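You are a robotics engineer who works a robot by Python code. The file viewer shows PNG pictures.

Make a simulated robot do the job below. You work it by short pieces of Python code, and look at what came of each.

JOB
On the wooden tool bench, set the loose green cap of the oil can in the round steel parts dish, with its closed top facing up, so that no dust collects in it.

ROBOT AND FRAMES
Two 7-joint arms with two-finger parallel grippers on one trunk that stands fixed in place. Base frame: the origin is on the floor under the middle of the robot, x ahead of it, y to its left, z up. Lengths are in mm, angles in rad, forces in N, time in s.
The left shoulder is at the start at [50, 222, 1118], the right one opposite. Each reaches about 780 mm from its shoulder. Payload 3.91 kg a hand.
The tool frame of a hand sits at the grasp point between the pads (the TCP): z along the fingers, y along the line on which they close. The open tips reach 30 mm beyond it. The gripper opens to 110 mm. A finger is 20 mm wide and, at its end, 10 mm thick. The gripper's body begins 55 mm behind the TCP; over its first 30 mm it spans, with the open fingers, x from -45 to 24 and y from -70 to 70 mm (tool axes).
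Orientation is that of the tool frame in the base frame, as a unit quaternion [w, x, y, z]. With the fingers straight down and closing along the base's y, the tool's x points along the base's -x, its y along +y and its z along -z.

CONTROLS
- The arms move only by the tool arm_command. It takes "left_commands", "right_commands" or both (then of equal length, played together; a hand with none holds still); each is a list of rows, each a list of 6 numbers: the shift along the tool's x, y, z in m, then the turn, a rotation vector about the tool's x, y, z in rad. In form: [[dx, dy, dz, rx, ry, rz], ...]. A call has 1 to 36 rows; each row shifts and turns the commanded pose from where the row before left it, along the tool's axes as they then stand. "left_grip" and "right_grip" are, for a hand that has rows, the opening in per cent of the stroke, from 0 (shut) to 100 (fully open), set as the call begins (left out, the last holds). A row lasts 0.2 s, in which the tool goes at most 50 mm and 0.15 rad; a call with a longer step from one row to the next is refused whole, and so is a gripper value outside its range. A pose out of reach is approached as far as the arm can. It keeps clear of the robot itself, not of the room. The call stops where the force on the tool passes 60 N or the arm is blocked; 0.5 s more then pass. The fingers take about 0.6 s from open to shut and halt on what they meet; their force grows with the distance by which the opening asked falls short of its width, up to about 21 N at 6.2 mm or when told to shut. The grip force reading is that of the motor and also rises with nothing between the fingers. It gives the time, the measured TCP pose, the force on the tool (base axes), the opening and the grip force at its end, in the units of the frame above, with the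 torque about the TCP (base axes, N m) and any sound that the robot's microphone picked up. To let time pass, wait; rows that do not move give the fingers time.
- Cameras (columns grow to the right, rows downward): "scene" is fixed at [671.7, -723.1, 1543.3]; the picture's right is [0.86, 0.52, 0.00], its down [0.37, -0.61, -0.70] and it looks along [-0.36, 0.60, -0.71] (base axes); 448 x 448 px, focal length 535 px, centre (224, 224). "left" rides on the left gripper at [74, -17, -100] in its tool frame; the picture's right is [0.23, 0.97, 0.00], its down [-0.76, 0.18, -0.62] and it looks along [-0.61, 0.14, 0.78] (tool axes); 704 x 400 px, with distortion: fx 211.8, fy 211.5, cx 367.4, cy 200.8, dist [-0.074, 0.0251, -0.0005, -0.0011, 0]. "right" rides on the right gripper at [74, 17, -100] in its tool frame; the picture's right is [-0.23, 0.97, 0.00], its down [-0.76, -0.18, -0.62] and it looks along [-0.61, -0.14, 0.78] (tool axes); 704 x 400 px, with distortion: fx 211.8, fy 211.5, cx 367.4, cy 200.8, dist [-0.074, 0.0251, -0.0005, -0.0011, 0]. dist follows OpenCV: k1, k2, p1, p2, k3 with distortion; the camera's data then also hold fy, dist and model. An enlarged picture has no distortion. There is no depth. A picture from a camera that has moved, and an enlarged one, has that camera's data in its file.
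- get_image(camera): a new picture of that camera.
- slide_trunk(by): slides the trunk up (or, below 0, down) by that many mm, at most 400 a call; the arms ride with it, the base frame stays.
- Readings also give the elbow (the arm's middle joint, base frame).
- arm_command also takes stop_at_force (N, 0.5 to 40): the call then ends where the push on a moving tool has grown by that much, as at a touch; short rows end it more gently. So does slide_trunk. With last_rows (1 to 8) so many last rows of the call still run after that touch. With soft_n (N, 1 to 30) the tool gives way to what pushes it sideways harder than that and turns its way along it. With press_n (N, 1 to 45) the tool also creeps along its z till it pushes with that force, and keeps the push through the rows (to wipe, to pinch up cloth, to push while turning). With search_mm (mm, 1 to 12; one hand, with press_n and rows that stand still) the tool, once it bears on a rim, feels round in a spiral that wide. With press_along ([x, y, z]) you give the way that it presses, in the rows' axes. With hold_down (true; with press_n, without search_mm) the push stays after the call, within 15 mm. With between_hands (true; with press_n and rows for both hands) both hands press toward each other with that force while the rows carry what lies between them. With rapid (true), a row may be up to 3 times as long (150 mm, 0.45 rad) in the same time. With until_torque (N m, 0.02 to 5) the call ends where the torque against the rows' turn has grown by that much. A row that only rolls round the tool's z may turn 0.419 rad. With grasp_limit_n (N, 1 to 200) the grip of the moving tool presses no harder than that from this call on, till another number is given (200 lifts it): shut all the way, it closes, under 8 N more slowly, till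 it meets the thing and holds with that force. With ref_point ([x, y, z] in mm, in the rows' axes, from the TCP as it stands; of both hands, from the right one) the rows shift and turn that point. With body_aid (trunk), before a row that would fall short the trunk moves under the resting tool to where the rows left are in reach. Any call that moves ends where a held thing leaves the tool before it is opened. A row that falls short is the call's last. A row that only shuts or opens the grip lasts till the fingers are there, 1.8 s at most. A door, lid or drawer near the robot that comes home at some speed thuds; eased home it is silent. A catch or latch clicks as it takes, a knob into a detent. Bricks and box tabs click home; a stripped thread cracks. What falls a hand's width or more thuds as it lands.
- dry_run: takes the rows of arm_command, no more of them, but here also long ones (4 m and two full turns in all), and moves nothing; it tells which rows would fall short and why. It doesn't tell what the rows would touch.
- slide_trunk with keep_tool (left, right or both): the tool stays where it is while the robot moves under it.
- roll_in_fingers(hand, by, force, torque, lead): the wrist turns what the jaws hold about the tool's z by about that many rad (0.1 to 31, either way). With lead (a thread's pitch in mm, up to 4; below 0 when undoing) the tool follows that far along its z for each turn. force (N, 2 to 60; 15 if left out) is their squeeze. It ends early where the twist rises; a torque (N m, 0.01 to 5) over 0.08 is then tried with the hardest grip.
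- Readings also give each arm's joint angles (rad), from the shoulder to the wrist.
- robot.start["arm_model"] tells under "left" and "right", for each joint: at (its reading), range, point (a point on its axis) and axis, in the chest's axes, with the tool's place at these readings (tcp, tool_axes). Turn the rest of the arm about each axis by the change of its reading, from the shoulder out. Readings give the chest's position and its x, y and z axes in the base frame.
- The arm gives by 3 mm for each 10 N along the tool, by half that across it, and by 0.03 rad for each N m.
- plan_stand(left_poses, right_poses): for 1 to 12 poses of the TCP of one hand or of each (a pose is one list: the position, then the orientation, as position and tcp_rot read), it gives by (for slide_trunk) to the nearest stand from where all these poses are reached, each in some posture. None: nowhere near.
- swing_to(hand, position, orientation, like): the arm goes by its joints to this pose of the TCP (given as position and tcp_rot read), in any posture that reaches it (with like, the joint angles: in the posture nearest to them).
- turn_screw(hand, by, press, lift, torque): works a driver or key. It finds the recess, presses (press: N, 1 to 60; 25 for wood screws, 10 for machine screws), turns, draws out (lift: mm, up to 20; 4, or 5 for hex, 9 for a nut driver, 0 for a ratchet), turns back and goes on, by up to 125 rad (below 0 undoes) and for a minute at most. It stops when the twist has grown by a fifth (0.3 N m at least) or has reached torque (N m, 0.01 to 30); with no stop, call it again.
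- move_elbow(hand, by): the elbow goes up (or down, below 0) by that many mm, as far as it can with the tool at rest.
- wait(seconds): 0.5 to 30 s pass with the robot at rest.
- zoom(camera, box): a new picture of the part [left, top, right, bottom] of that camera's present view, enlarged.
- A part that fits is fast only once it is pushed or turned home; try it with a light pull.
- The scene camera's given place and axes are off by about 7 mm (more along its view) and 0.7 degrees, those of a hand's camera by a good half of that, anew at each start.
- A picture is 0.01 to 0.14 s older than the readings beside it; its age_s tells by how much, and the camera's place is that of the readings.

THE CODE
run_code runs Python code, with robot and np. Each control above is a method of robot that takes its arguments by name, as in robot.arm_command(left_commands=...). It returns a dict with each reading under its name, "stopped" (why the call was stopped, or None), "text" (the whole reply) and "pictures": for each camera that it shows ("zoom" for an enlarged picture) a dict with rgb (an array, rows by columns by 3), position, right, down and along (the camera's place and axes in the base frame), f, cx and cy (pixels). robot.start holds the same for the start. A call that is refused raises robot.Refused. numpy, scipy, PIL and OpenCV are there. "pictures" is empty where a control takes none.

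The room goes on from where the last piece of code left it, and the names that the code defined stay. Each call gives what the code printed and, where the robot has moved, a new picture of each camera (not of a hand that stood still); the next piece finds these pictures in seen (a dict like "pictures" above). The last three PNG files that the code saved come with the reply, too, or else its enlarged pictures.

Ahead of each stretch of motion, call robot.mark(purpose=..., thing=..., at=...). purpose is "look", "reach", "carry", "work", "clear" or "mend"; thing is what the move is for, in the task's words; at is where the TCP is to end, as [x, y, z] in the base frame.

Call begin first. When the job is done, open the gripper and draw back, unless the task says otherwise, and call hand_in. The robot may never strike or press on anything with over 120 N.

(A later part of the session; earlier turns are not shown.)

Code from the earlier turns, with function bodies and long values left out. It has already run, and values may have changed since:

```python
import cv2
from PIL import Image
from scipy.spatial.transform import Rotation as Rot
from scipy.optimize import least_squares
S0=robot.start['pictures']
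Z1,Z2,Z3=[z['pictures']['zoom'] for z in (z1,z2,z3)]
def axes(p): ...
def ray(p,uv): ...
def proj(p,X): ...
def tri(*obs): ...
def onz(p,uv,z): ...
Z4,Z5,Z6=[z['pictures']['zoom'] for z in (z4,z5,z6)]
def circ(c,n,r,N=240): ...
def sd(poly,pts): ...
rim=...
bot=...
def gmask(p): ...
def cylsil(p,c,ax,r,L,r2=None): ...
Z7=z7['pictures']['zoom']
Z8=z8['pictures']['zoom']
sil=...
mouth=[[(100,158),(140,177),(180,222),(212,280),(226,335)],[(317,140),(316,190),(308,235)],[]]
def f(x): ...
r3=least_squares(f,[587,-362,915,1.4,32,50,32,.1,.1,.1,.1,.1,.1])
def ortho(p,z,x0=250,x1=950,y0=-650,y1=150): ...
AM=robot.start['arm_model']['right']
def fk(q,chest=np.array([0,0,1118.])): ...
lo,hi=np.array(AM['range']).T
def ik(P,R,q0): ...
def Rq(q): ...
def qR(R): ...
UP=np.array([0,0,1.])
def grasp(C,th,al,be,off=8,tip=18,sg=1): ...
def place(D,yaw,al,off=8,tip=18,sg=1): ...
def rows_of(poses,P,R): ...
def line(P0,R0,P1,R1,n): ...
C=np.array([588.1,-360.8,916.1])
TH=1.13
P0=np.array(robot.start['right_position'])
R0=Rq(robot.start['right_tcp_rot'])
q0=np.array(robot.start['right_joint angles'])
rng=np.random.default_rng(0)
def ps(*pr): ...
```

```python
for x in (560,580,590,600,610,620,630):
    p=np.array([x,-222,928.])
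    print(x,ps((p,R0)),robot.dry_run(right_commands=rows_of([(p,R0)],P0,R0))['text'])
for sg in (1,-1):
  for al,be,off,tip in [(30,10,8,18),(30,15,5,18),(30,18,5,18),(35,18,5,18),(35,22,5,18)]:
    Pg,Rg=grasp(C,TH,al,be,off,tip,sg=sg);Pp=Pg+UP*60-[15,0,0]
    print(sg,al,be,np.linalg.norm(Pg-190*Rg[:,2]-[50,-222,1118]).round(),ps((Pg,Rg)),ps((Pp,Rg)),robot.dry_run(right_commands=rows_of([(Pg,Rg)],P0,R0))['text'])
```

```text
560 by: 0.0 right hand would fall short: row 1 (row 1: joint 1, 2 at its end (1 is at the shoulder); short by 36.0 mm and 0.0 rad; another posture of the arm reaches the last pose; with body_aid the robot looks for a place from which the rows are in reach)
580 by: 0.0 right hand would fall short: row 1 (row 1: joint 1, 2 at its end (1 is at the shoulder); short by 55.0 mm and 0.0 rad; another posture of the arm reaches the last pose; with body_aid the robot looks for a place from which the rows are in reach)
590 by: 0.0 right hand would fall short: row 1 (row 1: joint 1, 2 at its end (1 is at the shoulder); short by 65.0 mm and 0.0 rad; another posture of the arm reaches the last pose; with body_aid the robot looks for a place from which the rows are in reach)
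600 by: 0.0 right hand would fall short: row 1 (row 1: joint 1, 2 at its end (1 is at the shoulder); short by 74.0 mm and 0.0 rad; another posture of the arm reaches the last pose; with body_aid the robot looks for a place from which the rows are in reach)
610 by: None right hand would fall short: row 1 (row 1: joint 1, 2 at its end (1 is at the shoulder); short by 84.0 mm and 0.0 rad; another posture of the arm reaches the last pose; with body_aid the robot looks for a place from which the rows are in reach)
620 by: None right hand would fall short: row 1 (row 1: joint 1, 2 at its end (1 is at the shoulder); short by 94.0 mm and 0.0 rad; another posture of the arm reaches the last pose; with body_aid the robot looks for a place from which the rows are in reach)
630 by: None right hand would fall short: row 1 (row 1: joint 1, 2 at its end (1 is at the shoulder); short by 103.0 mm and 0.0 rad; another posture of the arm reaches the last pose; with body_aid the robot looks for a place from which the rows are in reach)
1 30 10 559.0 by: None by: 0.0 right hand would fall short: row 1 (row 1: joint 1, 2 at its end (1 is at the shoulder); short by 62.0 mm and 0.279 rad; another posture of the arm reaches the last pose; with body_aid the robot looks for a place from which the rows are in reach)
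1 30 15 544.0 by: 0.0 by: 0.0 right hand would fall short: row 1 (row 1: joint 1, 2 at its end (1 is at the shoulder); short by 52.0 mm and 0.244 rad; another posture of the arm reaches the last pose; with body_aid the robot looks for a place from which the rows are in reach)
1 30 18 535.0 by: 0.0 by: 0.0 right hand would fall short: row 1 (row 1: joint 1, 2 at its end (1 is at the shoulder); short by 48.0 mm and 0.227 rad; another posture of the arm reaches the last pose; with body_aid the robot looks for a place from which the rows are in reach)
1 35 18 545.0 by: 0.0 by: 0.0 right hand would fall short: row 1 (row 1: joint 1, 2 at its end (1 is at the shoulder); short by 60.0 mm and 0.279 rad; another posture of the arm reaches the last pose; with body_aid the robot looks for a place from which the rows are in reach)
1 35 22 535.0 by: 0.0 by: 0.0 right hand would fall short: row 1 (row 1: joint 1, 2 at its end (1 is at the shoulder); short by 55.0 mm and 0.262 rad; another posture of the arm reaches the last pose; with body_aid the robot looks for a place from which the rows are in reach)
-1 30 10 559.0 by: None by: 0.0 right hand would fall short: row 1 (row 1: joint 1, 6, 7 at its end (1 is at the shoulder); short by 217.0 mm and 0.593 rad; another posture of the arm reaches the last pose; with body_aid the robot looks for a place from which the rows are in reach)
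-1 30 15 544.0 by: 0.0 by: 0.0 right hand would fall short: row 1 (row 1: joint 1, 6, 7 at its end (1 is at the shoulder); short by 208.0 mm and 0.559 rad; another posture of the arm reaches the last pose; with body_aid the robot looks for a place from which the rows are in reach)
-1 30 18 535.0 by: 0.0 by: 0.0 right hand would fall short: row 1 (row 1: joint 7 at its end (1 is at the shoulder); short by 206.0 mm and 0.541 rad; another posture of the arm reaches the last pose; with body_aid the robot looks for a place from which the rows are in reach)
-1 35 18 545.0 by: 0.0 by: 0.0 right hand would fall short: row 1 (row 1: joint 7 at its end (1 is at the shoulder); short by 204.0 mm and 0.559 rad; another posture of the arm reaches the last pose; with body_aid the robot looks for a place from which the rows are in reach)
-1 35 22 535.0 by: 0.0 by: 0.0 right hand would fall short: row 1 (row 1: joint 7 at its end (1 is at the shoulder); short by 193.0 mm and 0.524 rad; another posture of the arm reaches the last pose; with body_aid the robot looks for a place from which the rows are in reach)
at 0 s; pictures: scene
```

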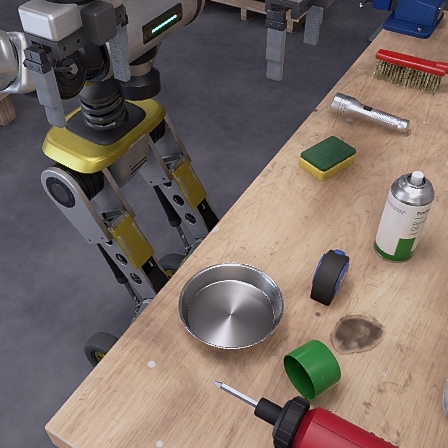

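```python
AL,BE,OFF,TIP=33,13,6,18
Pg,Rg=grasp(C,TH,AL,BE,OFF,TIP)
print(Pg,np.linalg.norm(Pg-190*Rg[:,2]-[50,-222,1118]))
Pp=Pg-Rg[:,2]*70+np.array([-25,0,45.])
print(Pp,ps((Pp,Rg)),ps((Pg,Rg)))
for seed in ([1.64,0.35,-1.97,0.73,-1.81,1.69,-0.71],[1.6,0.45,-1.5,0.8,-2.1,1.8,-0.8],[1.9,0.25,-2.4,0.8,-1.3,1.6,-0.7]):
    qp,e=ik(Pp,Rg,np.array(seed));print('pre',qp.round(2),round(e,1))
    for s in np.linspace(0,1,11):
        p,r,pts=fk(q0+(qp-q0)*s)
        d=(Pp-P0)/np.linalg.norm(Pp-P0)
        print('  ',p.round(),r[:,2].round(2),pts[[3,5]].round().tolist(),np.linalg.norm(np.cross(p-P0,d)).round())
    Pd,Rd=place(np.array([447,-329,918.]),45,AL,OFF,TIP)
    way=[(Pp,Rg),(Pg,Rg),(Pg+UP*80-[20,0,0],Rg),(Pd+UP*70,Rd),(Pd,Rd)];q=qp.copy()
    for A,B in zip(way,way[1:]):
        em=0
        for p,r in line(*A,*B,10): q,e=ik(p,r,q);em=max(em,e)
        print(q.round(2),round(em,1),fk(q)[2][[3,5]].round().tolist())
```

```text
[ 591.77144692 -345.05823539  930.80915892] 554.6050525871115
[ 571.09390055 -304.94321302 1033.01144361] by: 0.0 by: 0.0
pre [ 1.85  0.4  -1.91  0.96 -1.75  1.89 -0.63] 0.0
   [ 240. -324. 1208.] [ 0. -0. -1.] [[23.0, -473.0, 1278.0], [240.0, -324.0, 1398.0]] 1.0
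   [ 262. -375. 1189.] [ 0.05  0.18 -0.98] [[21.0, -498.0, 1228.0], [252.0, -409.0, 1376.0]] 53.0
   [ 289. -413. 1152.] [ 0.07  0.32 -0.94] [[34.0, -514.0, 1178.0], [275.0, -474.0, 1331.0]] 96.0
   [ 323. -429. 1103.] [ 0.05  0.43 -0.9 ] [[62.0, -520.0, 1134.0], [314.0, -511.0, 1275.0]] 124.0
   [ 362. -423. 1053.] [-0.01  0.48 -0.88] [[102.0, -515.0, 1100.0], [365.0, -515.0, 1219.0]] 135.0
   [ 403. -399. 1009.] [-0.1   0.47 -0.87] [[149.0, -501.0, 1080.0], [421.0, -489.0, 1175.0]] 132.0
   [ 440. -365.  976.] [-0.19  0.39 -0.9 ] [[198.0, -478.0, 1076.0], [476.0, -440.0, 1147.0]] 125.0
   [ 474. -333.  957.] [-0.25  0.23 -0.94] [[245.0, -446.0, 1088.0], [521.0, -377.0, 1136.0]] 116.0
   [ 506. -312.  956.] [-0.25 -0.01 -0.97] [[283.0, -409.0, 1113.0], [553.0, -311.0, 1140.0]] 99.0
   [ 539. -303.  979.] [-0.18 -0.29 -0.94] [[309.0, -366.0, 1148.0], [573.0, -249.0, 1157.0]] 63.0
   [ 571. -305. 1033.] [-0.06 -0.57 -0.82] [[322.0, -320.0, 1190.0], [583.0, -196.0, 1188.0]] 0.0
[ 1.66  0.39 -1.96  0.8  -1.81  1.67 -0.67] 0.0 [[331.0, -320.0, 1135.0], [603.0, -236.0, 1086.0]]
[ 1.83  0.48 -1.93  0.98 -1.78  1.82 -0.67] 0.0 [[316.0, -343.0, 1180.0], [583.0, -236.0, 1166.0]]
[ 1.71  1.66 -1.74  1.97 -0.96  0.71 -0.78] 0.0 [[43.0, -520.0, 1114.0], [324.0, -452.0, 1107.0]]
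[ 1.62  1.62 -1.89  1.93 -0.83  0.53 -1.03] 0.0 [[53.0, -520.0, 1112.0], [324.0, -452.0, 1037.0]]
pre [ 1.72  0.42 -1.61  0.96 -2.    2.01 -0.67] 0.0
   [ 240. -324. 1208.] [ 0. -0. -1.] [[23.0, -473.0, 1278.0], [240.0, -324.0, 1398.0]] 1.0
   [ 263. -378. 1192.] [ 0.07  0.15 -0.99] [[21.0, -498.0, 1229.0], [250.0, -406.0, 1380.0]] 56.0
   [ 289. -420. 1158.] [ 0.1   0.26 -0.96] [[34.0, -513.0, 1180.0], [270.0, -470.0, 1340.0]] 102.0
   [ 321. -444. 1112.] [ 0.08  0.35 -0.93] [[60.0, -520.0, 1136.0], [305.0, -510.0, 1289.0]] 134.0
   [ 358. -446. 1063.] [ 0.03  0.4  -0.92] [[98.0, -516.0, 1101.0], [352.0, -521.0, 1237.0]] 150.0
   [ 399. -429. 1018.] [-0.05  0.39 -0.92] [[143.0, -503.0, 1078.0], [407.0, -503.0, 1193.0]] 150.0
   [ 438. -401.  985.] [-0.13  0.31 -0.94] [[191.0, -481.0, 1070.0], [463.0, -461.0, 1164.0]] 139.0
   [ 475. -369.  966.] [-0.19  0.17 -0.97] [[237.0, -451.0, 1075.0], [511.0, -401.0, 1150.0]] 121.0
   [ 509. -341.  965.] [-0.21 -0.05 -0.98] [[277.0, -414.0, 1094.0], [548.0, -332.0, 1151.0]] 95.0
   [ 541. -320.  986.] [-0.16 -0.31 -0.94] [[308.0, -372.0, 1123.0], [572.0, -262.0, 1164.0]] 57.0
   [ 571. -305. 1033.] [-0.06 -0.57 -0.82] [[327.0, -326.0, 1159.0], [583.0, -196.0, 1188.0]] 0.0
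[ 1.55  0.42 -1.66  0.8  -2.06  1.77 -0.71] 0.0 [[330.0, -325.0, 1110.0], [603.0, -236.0, 1086.0]]
[ 1.69  0.51 -1.63  0.98 -2.03  1.94 -0.71] 0.0 [[318.0, -349.0, 1149.0], [583.0, -236.0, 1166.0]]
[ 1.34  1.66 -1.39  1.97 -0.92  0.69 -0.81] 0.0 [[44.0, -520.0, 1123.0], [324.0, -452.0, 1107.0]]
[ 1.25  1.62 -1.53  1.93 -0.79  0.52 -1.06] 0.0 [[55.0, -520.0, 1117.0], [324.0, -452.0, 1037.0]]
pre [ 2.05  0.28 -2.41  0.96 -1.31  1.66 -0.64] 0.0
   [ 240. -324. 1208.] [ 0. -0. -1.] [[23.0, -473.0, 1278.0], [240.0, -324.0, 1398.0]] 1.0
   [ 262. -370. 1182.] [ 0.03  0.24 -0.97] [[21.0, -500.0, 1223.0], [257.0, -416.0, 1366.0]] 50.0
   [ 292. -398. 1138.] [ 0.03  0.44 -0.9 ] [[37.0, -516.0, 1170.0], [287.0, -481.0, 1309.0]] 86.0
   [ 330. -399. 1086.] [-0.02  0.57 -0.82] [[70.0, -520.0, 1124.0], [334.0, -508.0, 1242.0]] 105.0
   [ 371. -375. 1034.] [-0.11  0.63 -0.77] [[116.0, -512.0, 1093.0], [391.0, -496.0, 1180.0]] 111.0
   [ 408. -335.  990.] [-0.22  0.62 -0.76] [[169.0, -493.0, 1079.0], [449.0, -452.0, 1134.0]] 117.0
   [ 439. -292.  955.] [-0.32  0.51 -0.8 ] [[221.0, -464.0, 1084.0], [499.0, -389.0, 1107.0]] 132.0
   [ 465. -263.  933.] [-0.37  0.32 -0.87] [[266.0, -428.0, 1107.0], [535.0, -323.0, 1099.0]] 145.0
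   [ 495. -256.  930.] [-0.34  0.05 -0.94] [[298.0, -385.0, 1143.0], [559.0, -266.0, 1108.0]] 136.0
   [ 532. -274.  958.] [-0.23 -0.26 -0.94] [[315.0, -339.0, 1189.0], [575.0, -225.0, 1137.0]] 90.0
   [ 571. -305. 1033.] [-0.06 -0.57 -0.82] [[315.0, -291.0, 1238.0], [583.0, -196.0, 1188.0]] 0.0
[ 1.81  0.29 -2.45  0.8  -1.37  1.48 -0.67] 0.0 [[334.0, -294.0, 1173.0], [603.0, -236.0, 1086.0]]
[ 2.02  0.35 -2.44  0.98 -1.35  1.59 -0.67] 0.0 [[312.0, -313.0, 1228.0], [583.0, -236.0, 1166.0]]
[ 2.33  1.7  -2.31  1.97 -1.05  0.78 -0.72] 0.0 [[43.0, -519.0, 1093.0], [324.0, -452.0, 1107.0]]
[ 2.27  1.66 -2.5   1.93 -0.93  0.58 -0.96] 0.0 [[49.0, -520.0, 1097.0], [324.0, -452.0, 1037.0]]
at 0 s; pictures: scene
```

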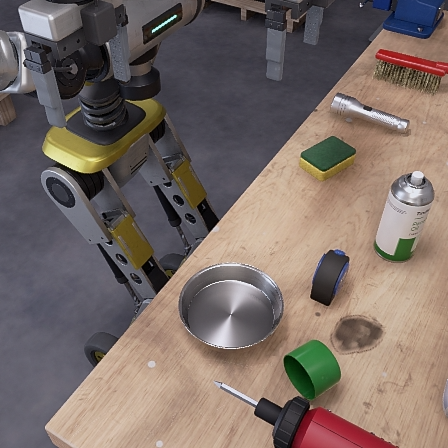

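```python
CAMR=R0.T@axes(S0['right']);CAMP=R0.T@(S0['right']['position']-P0)
def camat(P,R):
    M=R@CAMR;d=dict(S0['right']);d.update(position=P+R@CAMP,right=M[:,0],down=M[:,1],along=M[:,2]);return d
for P,al,be in [([545,-310,1075],25,22),([530,-315,1075],20,20),([520,-310,1080],20,15),([540,-305,1060],22,18),([500,-320,1090],15,15)]:
    P=np.array(P,float);_,R=grasp(C,TH,al,be)
    qp,e=ik(P,R,np.array([1.9,0.5,-1.8,1.1,-1.75,1.8,-0.7]))
    tr=np.array([fk(q0+(qp-q0)*s)[0] for s in np.linspace(0,1,21)])
    print(P,al,be,qp.round(2),round(e,1),'lowest',tr[tr[:,2].argmin()].round(),'ymin',tr[tr[:,1].argmin()].round(),'cap px',proj(camat(P,R),C).round(),'dish px',proj(camat(P,R),[447,-329,900]).round(),ps((P,R)))
```

```text
[ 545. -310. 1075.] 25 22 [ 1.96  0.61 -1.81  1.33 -1.8   1.87 -0.45] 0.0 lowest [ 471. -334. 1014.] ymin [ 324. -421. 1102.] cap px [[355.  73.]] dish px [[258. 144.]] by: 100.0
[ 530. -315. 1075.] 20 20 [ 1.97  0.71 -1.77  1.42 -1.75  1.84 -0.45] 0.0 lowest [ 458. -340. 1027.] ymin [ 317. -418. 1110.] cap px [[371.  72.]] dish px [[270. 140.]] by: 0.0
[ 520. -310. 1080.] 20 15 [ 1.98  0.69 -1.76  1.39 -1.68  1.9  -0.49] 0.0 lowest [ 452. -336. 1033.] ymin [ 314. -417. 1112.] cap px [[392.  64.]] dish px [[288. 126.]] by: 100.0
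[ 540. -305. 1060.] 22 18 [ 1.93  0.64 -1.79  1.34 -1.74  1.85 -0.46] 0.0 lowest [ 466. -331. 1012.] ymin [ 323. -419. 1103.] cap px [[379.  84.]] dish px [[276. 149.]] by: 100.0
[ 500. -320. 1090.] 15 15 [ 2.01  0.81 -1.72  1.51 -1.64  1.88 -0.48] 0.0 lowest [ 435. -346. 1052.] ymin [ 305. -414. 1122.] cap px [[399.  56.]] dish px [[295. 118.]] by: 0.0
at 0 s; pictures: scene
```

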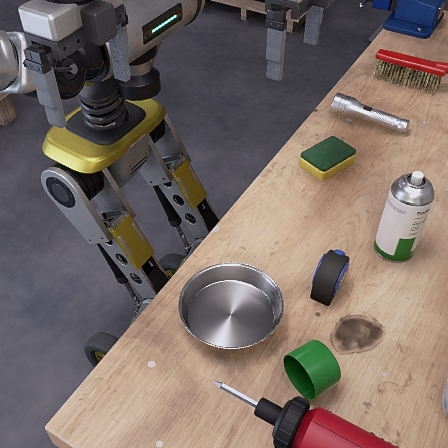

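```python
P=np.array([522,-322,1078.]);_,R=grasp(C,TH,18,19)
qp,e=ik(P,R,np.array([1.9,0.5,-1.8,1.1,-1.75,1.8,-0.7]))
tr=np.array([fk(q0+(qp-q0)*s)[0] for s in np.linspace(0,1,21)]);print(qp.round(2),tr[:,2].min())
robot.mark(purpose='reach',thing='green cap',at=P.tolist())
r=robot.swing_to(hand='right',position=P.tolist(),orientation=qR(R),like=qp.tolist());print(r['text'])
```

```text
[ 1.98  0.75 -1.76  1.46 -1.73  1.84 -0.47] 1034.4826046300739
time: 4.2
left_position: [397.9, -74.0, 1191.7]
left_tcp_rot: [0.001, -0.002, 1.0, 0.0]
left_contact_force: [0.3, 0.4, -1.2]
left_torque: [0.02, 0.0, 0.06]
left_grip_width: 110.0
left_gripper_force: 0.1
left_joint angles: [2.082, -0.098, -1.339, 1.051, -1.189, 1.957, -1.857]
left_elbow: [300.2, 172.4, 1265.0]
right_position: [521.3, -321.9, 1077.9]
right_tcp_rot: [0.222, 0.837, 0.498, -0.044]
right_contact_force: [-0.1, 0.4, -0.7]
right_torque: [-0.01, 0.0, -0.01]
right_grip_width: 110.1
right_gripper_force: 0.1
right_joint angles: [1.979, 0.754, -1.754, 1.459, -1.733, 1.845, -0.466]
right_elbow: [261.0, -410.1, 1203.9]
trunk travel left (down, up): [-360.0, 123.0]
chest position: [0.1, -0.8, 1117.6]
chest axes: [[1.0, 0.0, 0.0], [0.0, 1.0, 0.0], [0.0, 0.0, 1.0]]
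at 4 s; pictures: scene, right
```

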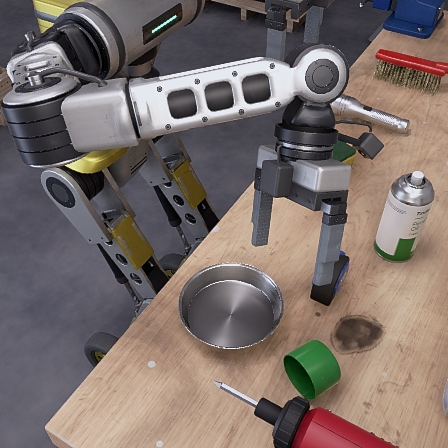

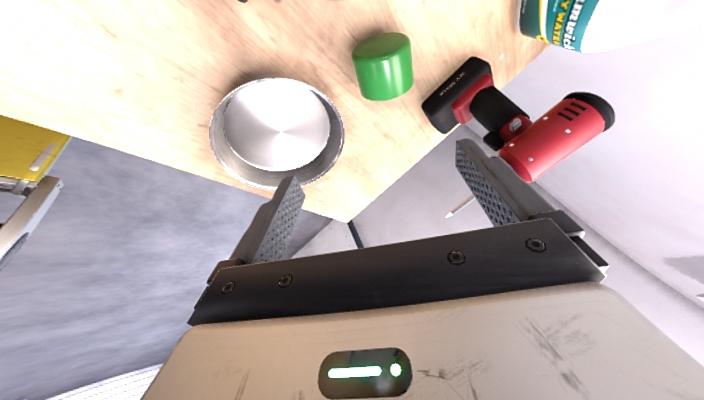

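```python
S1=dict(seen)
ZA=robot.zoom(camera='right',box=[335,20,435,115])['pictures']['zoom']
ZB=robot.zoom(camera='right',box=[195,65,360,205])['pictures']['zoom']
x=r3.x;ax=np.array([np.cos(x[3]),np.sin(x[3]),0])
im=ZA['rgb'].copy()
for s,rr in((-1,x[4]),(1,x[6])):
    for u in proj(ZA,circ(x[:3]+s*ax*x[5]/2,ax,rr,60)): cv2.circle(im,tuple(int(v) for v in u.round()),1,(255,0,255),-1)
Image.fromarray(im).resize((1408,794),Image.LANCZOS).save('a.png')
im=ZB['rgb'].copy()
for c,rr in (([447.9,-329.6,925.1],74),([447.8,-329.7,897.9],61.9)):
    for u in proj(ZB,circ(c,UP,rr,60)): cv2.circle(im,tuple(int(v) for v in u.round()),1,(255,0,255),-1)
Image.fromarray(im).resize((1408,794),Image.LANCZOS).save('b.png')
print(ZA['rgb'].shape,ZB['rgb'].shape,ZA['f'],ZB['f'])
```

```text
(397, 704, 3) (397, 704, 3) 817.4 570.2
at 4 s; pictures: a.png, b.png
```

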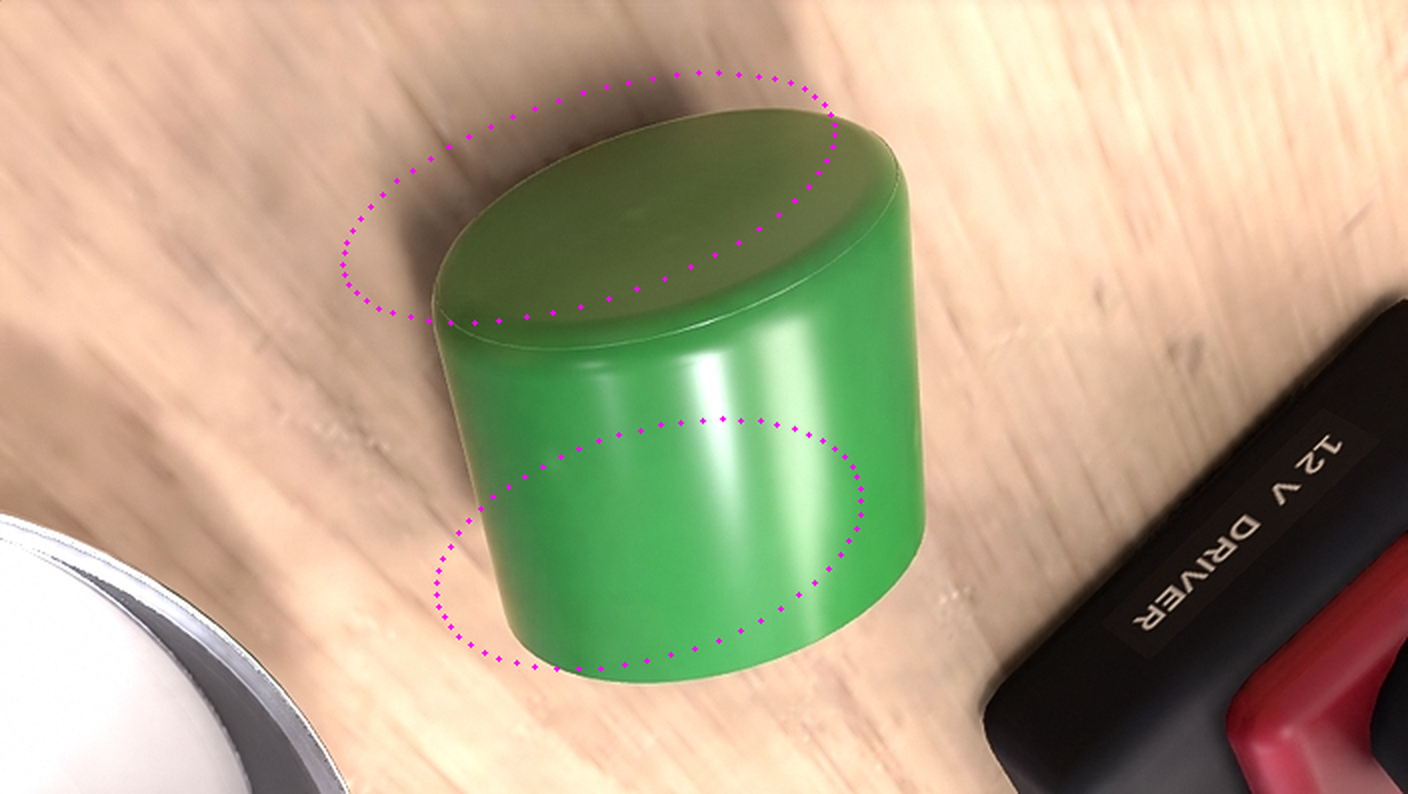

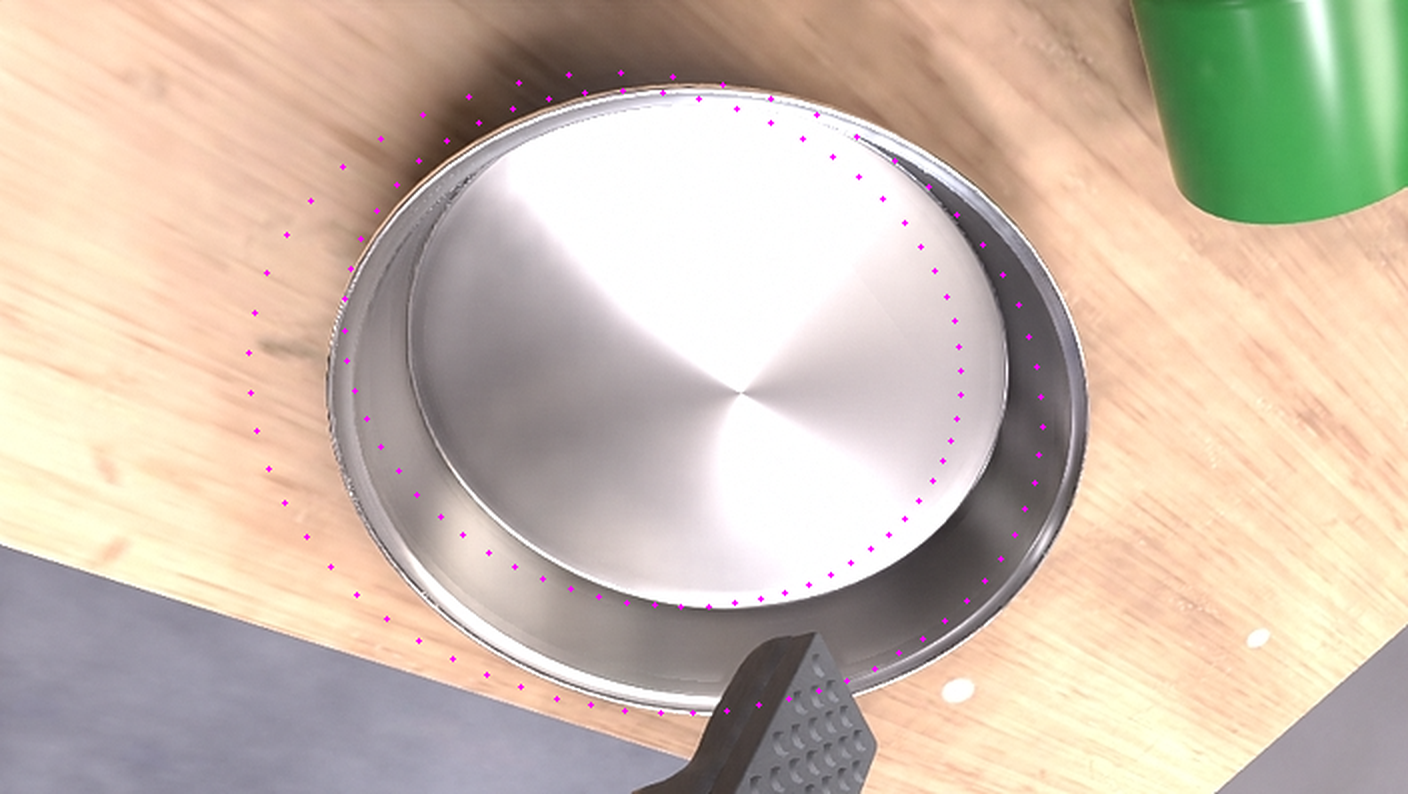

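```python
P1=np.array(r['right_position']);R1=Rq(r['right_tcp_rot'])
print(R1.T@(S1['right']['position']-P1),CAMP, Rot.from_matrix((R1@CAMR).T@axes(S1['right'])).as_rotvec())
ZF1=robot.zoom(camera='right',box=[240,165,330,275])['pictures']['zoom']
ZF2=robot.zoom(camera='right',box=[440,130,560,235])['pictures']['zoom']
ZF3=robot.zoom(camera='scene',box=[235,190,360,315])['pictures']['zoom']
tips=np.array([[sx*10,sy*yy,zz] for sy in(-1,1) for sx in (-1,1) for yy,zz in ((55,30),(65,30),(55,0),(55,-30))])
for n,p in zip('abc',(ZF1,ZF2,ZF3)):
    im=np.array(Image.fromarray(p['rgb']).resize((p['rgb'].shape[1]*2,p['rgb'].shape[0]*2),Image.LANCZOS))
    for u in proj(p,P1+tips@R1.T): cv2.circle(im,tuple(int(v) for v in (u*2).round()),3,(255,0,255),-1)
    Image.fromarray(im).save(n+'.png')
```

```text
[  73.95692298   17.46703448 -100.24937032] [  74.6          17.3021656  -101.06559783] [ 0.00027406 -0.00076934  0.00490463]
at 4 s; pictures: a.png, b.png, c.png
```

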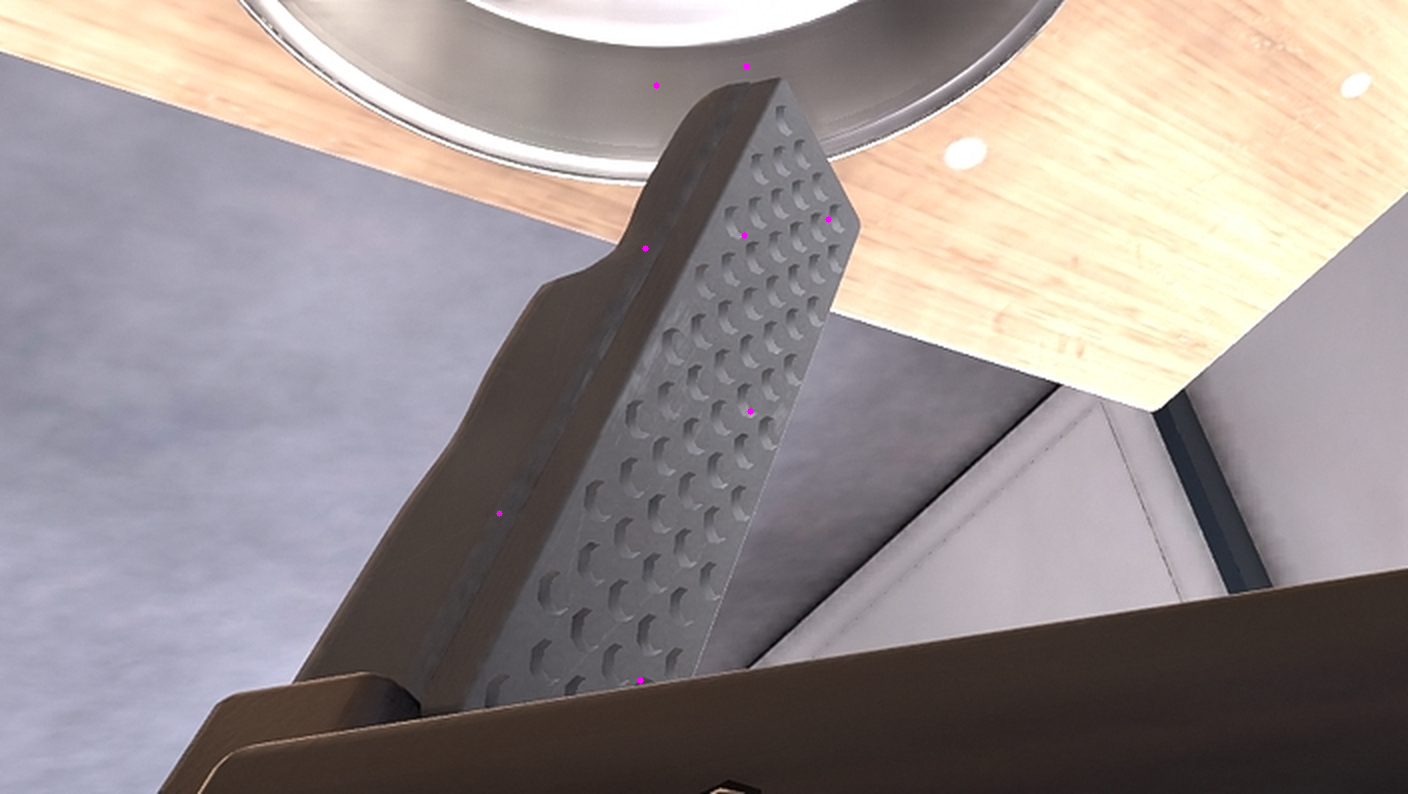

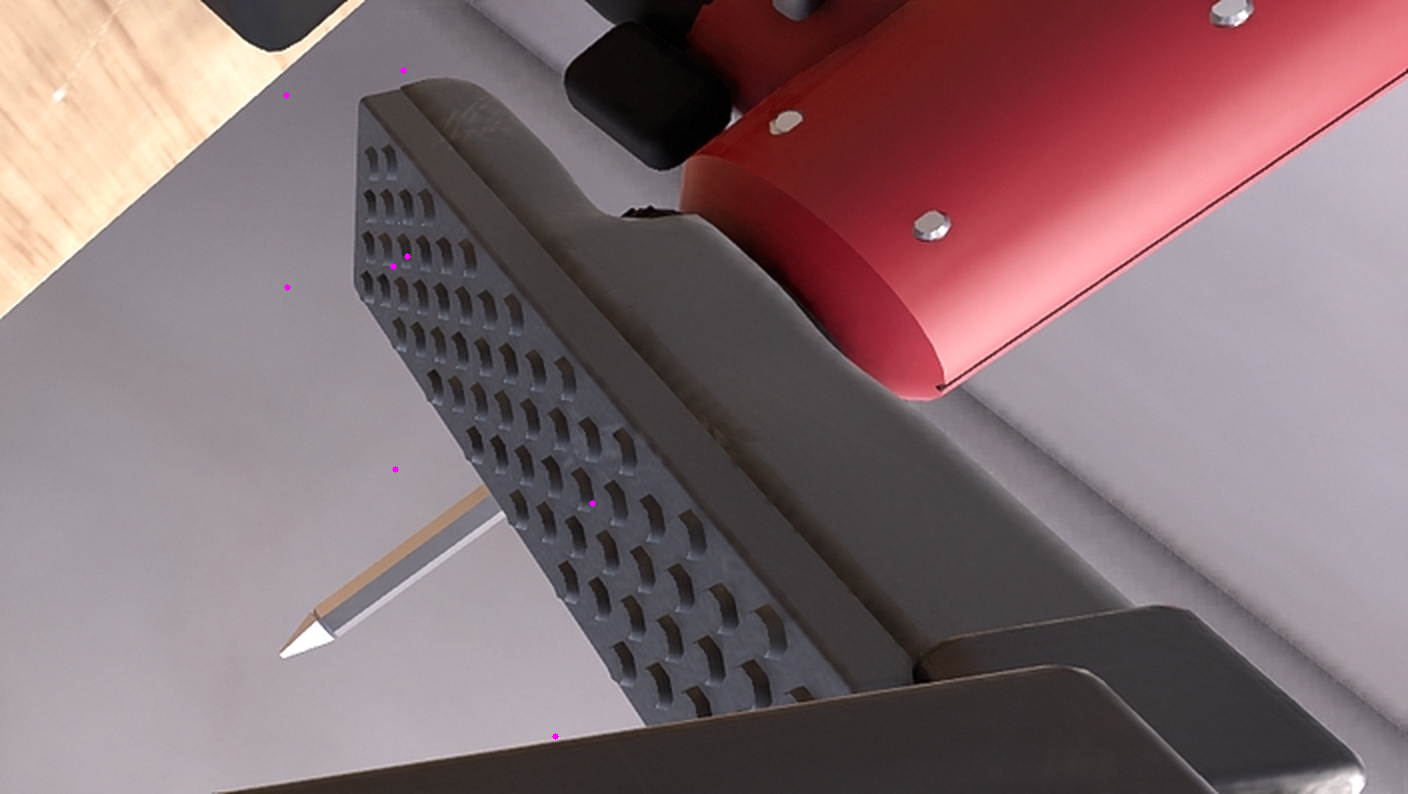

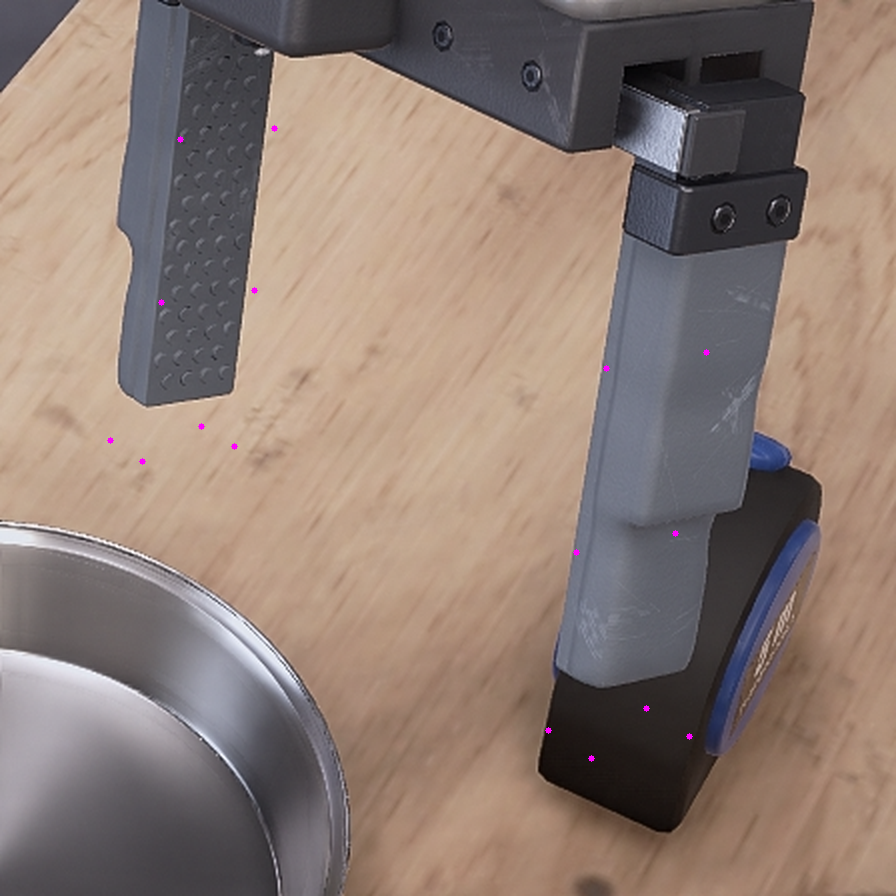

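```python
def cor(p,e):
    M=axes(p);d=dict(p);M2=M@Rot.from_rotvec(e[3:]/1000).as_matrix()
    d.update(position=np.array(p['position'])+M@e[:3],right=M2[:,0],down=M2[:,1],along=M2[:,2]);return d
H=lambda L:[((u+.5)/2-.5,(v+.5)/2-.5) for u,v in L]
h=lambda u,v:H([(u,v)])[0]
# camera index: 0 scene, 1 right, 2 left
tipobs=[(1,ZF1,h(779,78),(1,-1)),(1,ZF1,h(861,225),(-1,-1)),(1,ZF2,h(360,98),(1,1)),(1,ZF2,h(354,285),(-1,1)),
        (0,ZF3,h(148,406),(-1,-1)),(0,ZF3,h(233,393),(1,-1)),(0,ZF3,h(555,672),(-1,1))]
feats=[(True,[(1,Z5,(50,138)),(2,Z6,(112,26)),(0,S0['scene'],(151.5,364.5)),(1,ZB,h(958,690))]),
       (True,[(1,ZB,h(1258,637)),(2,Z6,(8,147)),(0,S0['scene'],(159.5,444))]),
       (True,[(1,Z2,(562,56)),(2,Z3,(657,151)),(0,Z8,(212,206))]),
       (False,[(2,Z7,(176,60)),(0,Z8,(25,328)),(1,ZF2,h(281,656))])]
silA=H([(432,305),(450,245),(520,182),(640,128),(770,108),(860,122),(903,170),(915,330),(926,520),(900,580),(800,645),(650,684),(560,672),(515,635),(470,460)])
capobs=[(0,Z1,sil[0],mouth[0]),(1,Z2,sil[1],mouth[1]),(2,Z3,sil[2],[]),(1,ZA,silA,[])]
rimobs=[(0,Z4,rim[0][1]),(1,Z5,rim[1][1]),(2,Z6,rim[2][1]),(1,ZB,H([(326,390),(700,86),(1090,400),(680,714),(1000,615),(420,600),(960,178),(430,178)]))]
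botobs=[(0,Z4,bot[0][1]),(1,Z5,bot[1][1]),(2,Z6,bot[2][1]),(1,ZB,H([(408,330),(1009,370),(720,609)]))]
def BA(x):
    E=x[:18].reshape(3,6);zb,w,zt=x[18:21];cx,cy,th,rc,L=x[21:26];dx,dy,zr,rr,zf,rf=x[26:32];F=x[32:].reshape(-1,3)
    out=[E[0,:3]/[5,5,8],E[0,3:]/8,E[1,:3]/3,E[1,3:]/5,E[2,:3]/3,E[2,3:]/5,[(w-9.7)/.5,(zt-30)/1.]]
    sg=lambda p:max(1.0,p['f']*0.0015)
    for i,p,uv,(sx,sy) in tipobs: out.append((proj(cor(p,E[i]),P1+R1@[sx*w,sy*55,zt])[0]-uv)/sg(p)/(2 if i else 1))
    for (flat,ob),X in zip(feats,F):
        if flat: out.append([(X[2]-zb)/.2])
        for i,p,uv in ob: out.append((proj(cor(p,E[i]),X)[0]-uv)/sg(p))
    ax=np.array([np.cos(th),np.sin(th),0]);c=np.array([cx,cy,zb+rc])
    for i,p,s,m in capobs:
        pc=cor(p,E[i]);out.append(sd(cylsil(pc,c,ax,rc,L),s)/sg(p)/1.5)
        if m: out.append(sd(proj(pc,circ(c-ax*L/2,ax,rc)),m)/sg(p)/1.5)
    for i,p,s in rimobs: out.append(sd(proj(cor(p,E[i]),circ([dx,dy,zr],UP,rr)),s)/sg(p))
    for i,p,s in botobs: out.append(sd(proj(cor(p,E[i]),circ([dx,dy,zf],UP,rf)),s)/sg(p))
    for i,p,uv in [(0,Z4,(211,254)),(1,ZB,h(741,393))]: out.append((proj(cor(p,E[i]),[dx,dy,zf])[0]-uv)/sg(p))
    return np.concatenate(out)
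x0=np.r_[np.zeros(18),884,9.7,30,588,-361,1.13,32,44.5,448,-329,922,74,895,62,np.concatenate([tri(*[(p,uv) for i,p,uv in ob])[0] for _,ob in feats])]
ba=least_squares(BA,x0);x=ba.x;sig=np.sqrt(np.diag(np.linalg.inv(ba.jac.T@ba.jac)))
np.set_printoptions(suppress=True)
print(x[:18].reshape(3,6).round(1));print('bench,w,tip',x[18:21].round(1),sig[18:21].round(1));print('cap',x[21:26].round(2),sig[21:26].round(2));print('dish',x[26:32].round(1),sig[26:32].round(1));print(x[32:].reshape(-1,3).round(1));print(np.sqrt((ba.fun**2).mean()),np.abs(ba.fun).max())
E=x[:18].reshape(3,6)
for n,uv in [('tape foot L',(541,772)),('tape foot R',(668,830))]: print(n,onz(cor(ZF3,E[0]),h(*uv),x[18]).round())
print('tape top',tri((cor(Z8,E[0]),(252,95)),(cor(Z5,E[1]),(668,366))))
```

```text
[[-0.7  4.4 -2.  -5.4  0.5  6.5]
 [-4.  -0.3  2.8  0.4 -5.2  2. ]
 [-7.4 -2.  -1.  -0.2 -1.1 -0.3]]
bench,w,tip [881.1   9.5  29. ] [1.3 0.2 0.9]
cap [ 589.87 -369.56    1.13   32.11   44.54] [0.41 0.6  0.01 0.2  0.38]
dish [ 449.3 -337.9  922.3   74.6  892.9   63.1] [0.3 0.4 1.2 0.2 1.3 0.3]
[[ 393.  -457.   881.1]
 [ 466.4 -539.9  881.1]
 [ 554.8 -264.4  881.1]
 [ 527.7 -507.5 1044.5]]
0.527911922144368 2.4608916127123446
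tape foot L [ 534. -242.  881.]
tape foot R [ 563. -243.  881.]
tape top (array([ 549.3, -189.4,  942. ]), [0.0, 0.0])
at 4 s; pictures: none, as the robot has not moved
```

```python
ZBN=x[18];C=np.array([x[21],x[22],x[18]+x[24]]);TH=x[23];RC,LC=x[24:26];DISH=x[26:32].copy()
def box(a,b,st=4):
    g=np.meshgrid(*[np.linspace(u,v,max(2,int(abs(v-u)/st)+1)) for u,v in zip(a,b)]);return np.c_[[k.ravel() for k in g]].T
def hand(w):
    return {'fing':np.vstack([box([-10,s*w/2,5],[10,s*(w/2+10),30]) for s in(-1,1)]+[box([-11,s*w/2,-55],[11,s*(w/2+16),5]) for s in(-1,1)]),
            'body':np.vstack([box([-45,-70,-85],[24,70,-55],6),box([-50,-60,-230],[45,60,-85],10)]),'cam':box([55,-10,-130],[105,45,-80],6)}
RIM=circ([DISH[0],DISH[1],DISH[2]],UP,DISH[3],120)
from scipy.spatial import cKDTree
RT=cKDTree(RIM)
def dbox(X,a,b): return np.linalg.norm(np.maximum(0,np.maximum(np.array(a)-X,X-np.array(b))),axis=1).min()
def clear(P,R,w):
    o={}
    for k,v in hand(w).items():
        X=P+v@R.T
        o[k]=dict(bench=round(X[:,2].min()-ZBN),rim=round(RT.query(X)[0].min()),tape=round(dbox(X,[532,-243,880],[565,-170,950])),drill=round(min(dbox(X,[525,-515,1035],[600,-500,1055]),dbox(X,[580,-550,880],[740,-475,1085]))),can=round(dbox(X,[570,-113,880],[640,-45,1045])),back=round(745-X[:,0].max()))
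    return o
AL,BE,OFF,TIP=33,12,5,16
Pg,Rg=grasp(C,TH,AL,BE,OFF,TIP);print(Pg,np.linalg.norm(Pg-190*Rg[:,2]-[50,-222,1118]));print(clear(Pg,Rg,82))
D=np.array([DISH[0],DISH[1],DISH[4]+LC/2]);Pd,Rd=place(D,55,AL,OFF,TIP);print(Pd,clear(Pd,Rd,80))
def bez(Ps,Ra,Rb,n,s0=0,s1=1,ease=True):
    Ps=np.array(Ps,float);rv=Rot.from_matrix(Ra.T@Rb).as_rotvec();out=[]
    for t in np.arange(1,n+1)/n:
        s=(0.5*t+0.5*t*t*(3-2*t)) if ease else t
        Q=Ps.copy()
        while len(Q)>1: Q=Q[:-1]*(1-s)+Q[1:]*s
        u=np.clip((t-s0)/(s1-s0),0,1);u=0.5*u+0.5*u*u*(3-2*u)
        out.append((Q[0],Ra@Rot.from_rotvec(rv*u).as_matrix()))
    return out
a=np.array([np.cos(TH),np.sin(TH),0]);u=np.cross(Rg[:,1],a);u*=np.sign(u[2]);back=(u-Rg[:,2]);back/=np.linalg.norm(back);print(back)
Pp=Pg+back*50
app=bez([P1,Pp+back*45,Pp],R1,Rg,8)
dn=line(Pp,Rg,Pg,Rg,5)
car=bez([Pg,Pg+UP*110-[15,0,0],Pd+UP*130,Pd+UP*35],Rg,Rd,20,0.1,0.92)
print(robot.dry_run(right_commands=rows_of(app+dn+car+[(Pd,Rd)],P1,R1))['text'])
for p,rr in app[::2]+dn[:1]: print(p.round(),clear(p,rr,82))
```

```text
[ 593.15672249 -355.95448541  926.34249287] 558.7779188146774
{'fing': {'bench': 5, 'rim': 14, 'tape': 50, 'drill': 74, 'can': 181, 'back': 92}, 'body': {'bench': 63, 'rim': 40, 'tape': 13, 'drill': 89, 'can': 65, 'back': 61}, 'cam': {'bench': 53, 'rim': 113, 'tape': 57, 'drill': 185, 'can': 90, 'back': 54}}
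[ 441.63614815 -348.89877386  928.92808366] {'fing': {'bench': 23, 'rim': 11, 'tape': 111, 'drill': 125, 'can': 236, 'back': 245}, 'body': {'bench': 40, 'rim': 7, 'tape': 174, 'drill': 95, 'can': 300, 'back': 265}, 'cam': {'bench': 138, 'rim': 97, 'tape': 185, 'drill': 110, 'can': 278, 'back': 272}}
[-0.0601619   0.34173911  0.93786722]
every row is in reach
[ 532. -322. 1068.] {'fing': {'bench': 140, 'rim': 101, 'tape': 102, 'drill': 111, 'can': 184, 'back': 158}, 'body': {'bench': 206, 'rim': 165, 'tape': 148, 'drill': 132, 'can': 151, 'back': 148}, 'cam': {'bench': 222, 'rim': 205, 'tape': 153, 'drill': 219, 'can': 104, 'back': 132}}
[ 559. -325. 1037.] {'fing': {'bench': 111, 'rim': 70, 'tape': 80, 'drill': 108, 'can': 166, 'back': 130}, 'body': {'bench': 175, 'rim': 137, 'tape': 110, 'drill': 119, 'can': 124, 'back': 117}, 'cam': {'bench': 184, 'rim': 181, 'tape': 119, 'drill': 213, 'can': 87, 'back': 100}}
[ 581. -330. 1005.] {'fing': {'bench': 81, 'rim': 44, 'tape': 66, 'drill': 101, 'can': 161, 'back': 109}, 'body': {'bench': 142, 'rim': 109, 'tape': 74, 'drill': 111, 'can': 99, 'back': 90}, 'cam': {'bench': 142, 'rim': 160, 'tape': 93, 'drill': 209, 'can': 70, 'back': 75}}
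[ 589. -336.  980.] {'fing': {'bench': 58, 'rim': 29, 'tape': 58, 'drill': 94, 'can': 163, 'back': 97}, 'body': {'bench': 117, 'rim': 89, 'tape': 51, 'drill': 108, 'can': 82, 'back': 69}, 'cam': {'bench': 110, 'rim': 145, 'tape': 78, 'drill': 204, 'can': 71, 'back': 60}}
[ 591. -342.  964.] {'fing': {'bench': 42, 'rim': 19, 'tape': 54, 'drill': 87, 'can': 168, 'back': 95}, 'body': {'bench': 101, 'rim': 74, 'tape': 39, 'drill': 103, 'can': 75, 'back': 64}, 'cam': {'bench': 90, 'rim': 133, 'tape': 68, 'drill': 199, 'can': 77, 'back': 57}}
at 4 s; pictures: scene
```

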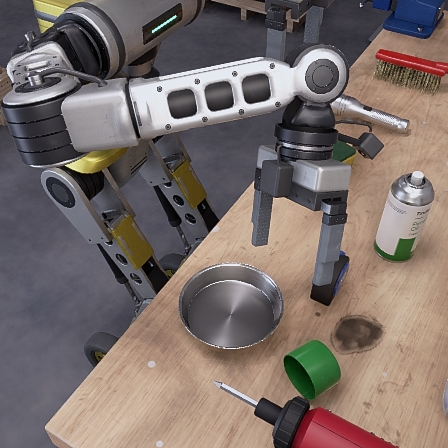

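```python
for al,be,off,tip in [(32,10,6,18),(33,9,5,18),(31,9,6,18)]:
    Pg,Rg=grasp(C,TH,al,be,off,tip);c=clear(Pg,Rg,80)
    print(al,be,np.linalg.norm(Pg-190*Rg[:,2]-[50,-222,1118]).round(),c['fing']['bench'],c['fing']['rim'],c['body']['tape'])
    for sh in (0,6,12):
        hd=np.array([np.cos(np.radians(55)),np.sin(np.radians(55)),0])
        Pd,Rd=place(D-sh*hd,55,al,off,tip);c=clear(Pd,Rd,80);print('   ',sh,c['fing']['rim'],c['body']['rim'],c['body']['bench'])
    Pp=Pg+back*50
    app=bez([P1,Pp+back*45,Pp],R1,Rg,8);dn=line(Pp,Rg,Pg,Rg,5)
    car=bez([Pg,Pg+UP*110-[15,0,0],Pd+UP*130,Pd+UP*35],Rg,Rd,20,0.1,0.92)
    print(robot.dry_run(right_commands=rows_of(app+dn+car+[(Pd,Rd)],P1,R1))['text'])
```

```text
32 10 563.0 8 15 17
    0 12 9 41
    6 9 15 41
    12 7 19 41
every row is in reach
33 9 567.0 9 15 17
    0 11 9 41
    6 9 15 41
    12 6 19 41
every row is in reach
31 9 564.0 9 15 20
    0 11 9 39
    6 9 14 39
    12 6 19 39
every row is in reach
at 4 s; pictures: scene
```

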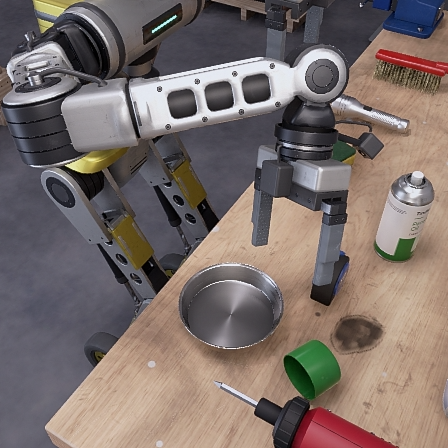

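```python
AL,BE,OFF,TIP=32,9.5,6,18
Pg,Rg=grasp(C,TH,AL,BE,OFF,TIP);Pp=Pg+back*50
app=bez([P1,Pp+back*45,Pp],R1,Rg,8)
robot.mark(purpose='reach',thing='green cap',at=Pg.tolist())
r=robot.arm_command(right_commands=rows_of(app,P1,R1),right_grip=74);print(r['text']);print(Pp,qR(Rg))
def cur(r): return np.array(r['right_position'],float),Rq(r['right_tcp_rot'])
def over(p,i,circs,name,pts=None):
    im=np.array(Image.fromarray(p['rgb']).resize((p['rgb'].shape[1]*2,p['rgb'].shape[0]*2),Image.LANCZOS))
    X=np.vstack([circ(*c,60) for c in circs]+([] if pts is None else [pts]))
    for u in proj(cor(p,E[i]),X): cv2.circle(im,tuple(int(v) for v in (u*2+.5).round()),2,(255,0,255),-1)
    Image.fromarray(im).save(name)
P2,R2=cur(r)
ZC=robot.zoom(camera='right',box=[280,50,460,200])['pictures']['zoom']
over(ZC,1,[(C+a*(LC/2-2),a,RC),(C-a*LC/2,a,RC)],'a.png')
```

```text
time: 6.2
left_position: [397.9, -74.0, 1191.6]
left_tcp_rot: [0.001, -0.002, 1.0, 0.0]
left_contact_force: [-1.1, -0.7, -0.2]
left_torque: [0.01, 0.0, 0.01]
left_grip_width: 110.0
left_gripper_force: 0.0
left_joint angles: [2.082, -0.098, -1.339, 1.051, -1.189, 1.957, -1.855]
left_elbow: [300.2, 172.4, 1265.0]
right_position: [593.6, -335.1, 974.3]
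right_tcp_rot: [0.214, 0.819, 0.499, -0.187]
right_contact_force: [0.2, 0.4, -0.4]
right_torque: [0.0, 0.0, 0.01]
right_grip_width: 81.0
right_gripper_force: 0.1
right_joint angles: [1.709, 0.368, -1.88, 0.735, -1.799, 1.775, -0.791]
right_elbow: [331.4, -309.9, 1149.0]
right joints allow a turn about the tool's z of: [3.84, -2.094]
trunk travel left (down, up): [-360.0, 123.0]
chest position: [0.2, -0.8, 1117.6]
chest axes: [[1.0, 0.0, -0.0001], [0.0, 1.0, 0.0], [0.0001, 0.0, 1.0]]
[ 591.16692078 -337.32987285  975.16587365] [0.21459263094235068, 0.8205473953781867, 0.4948846181314851, -0.18905340361963288]
at 6 s; pictures: scene, right, a.png
```

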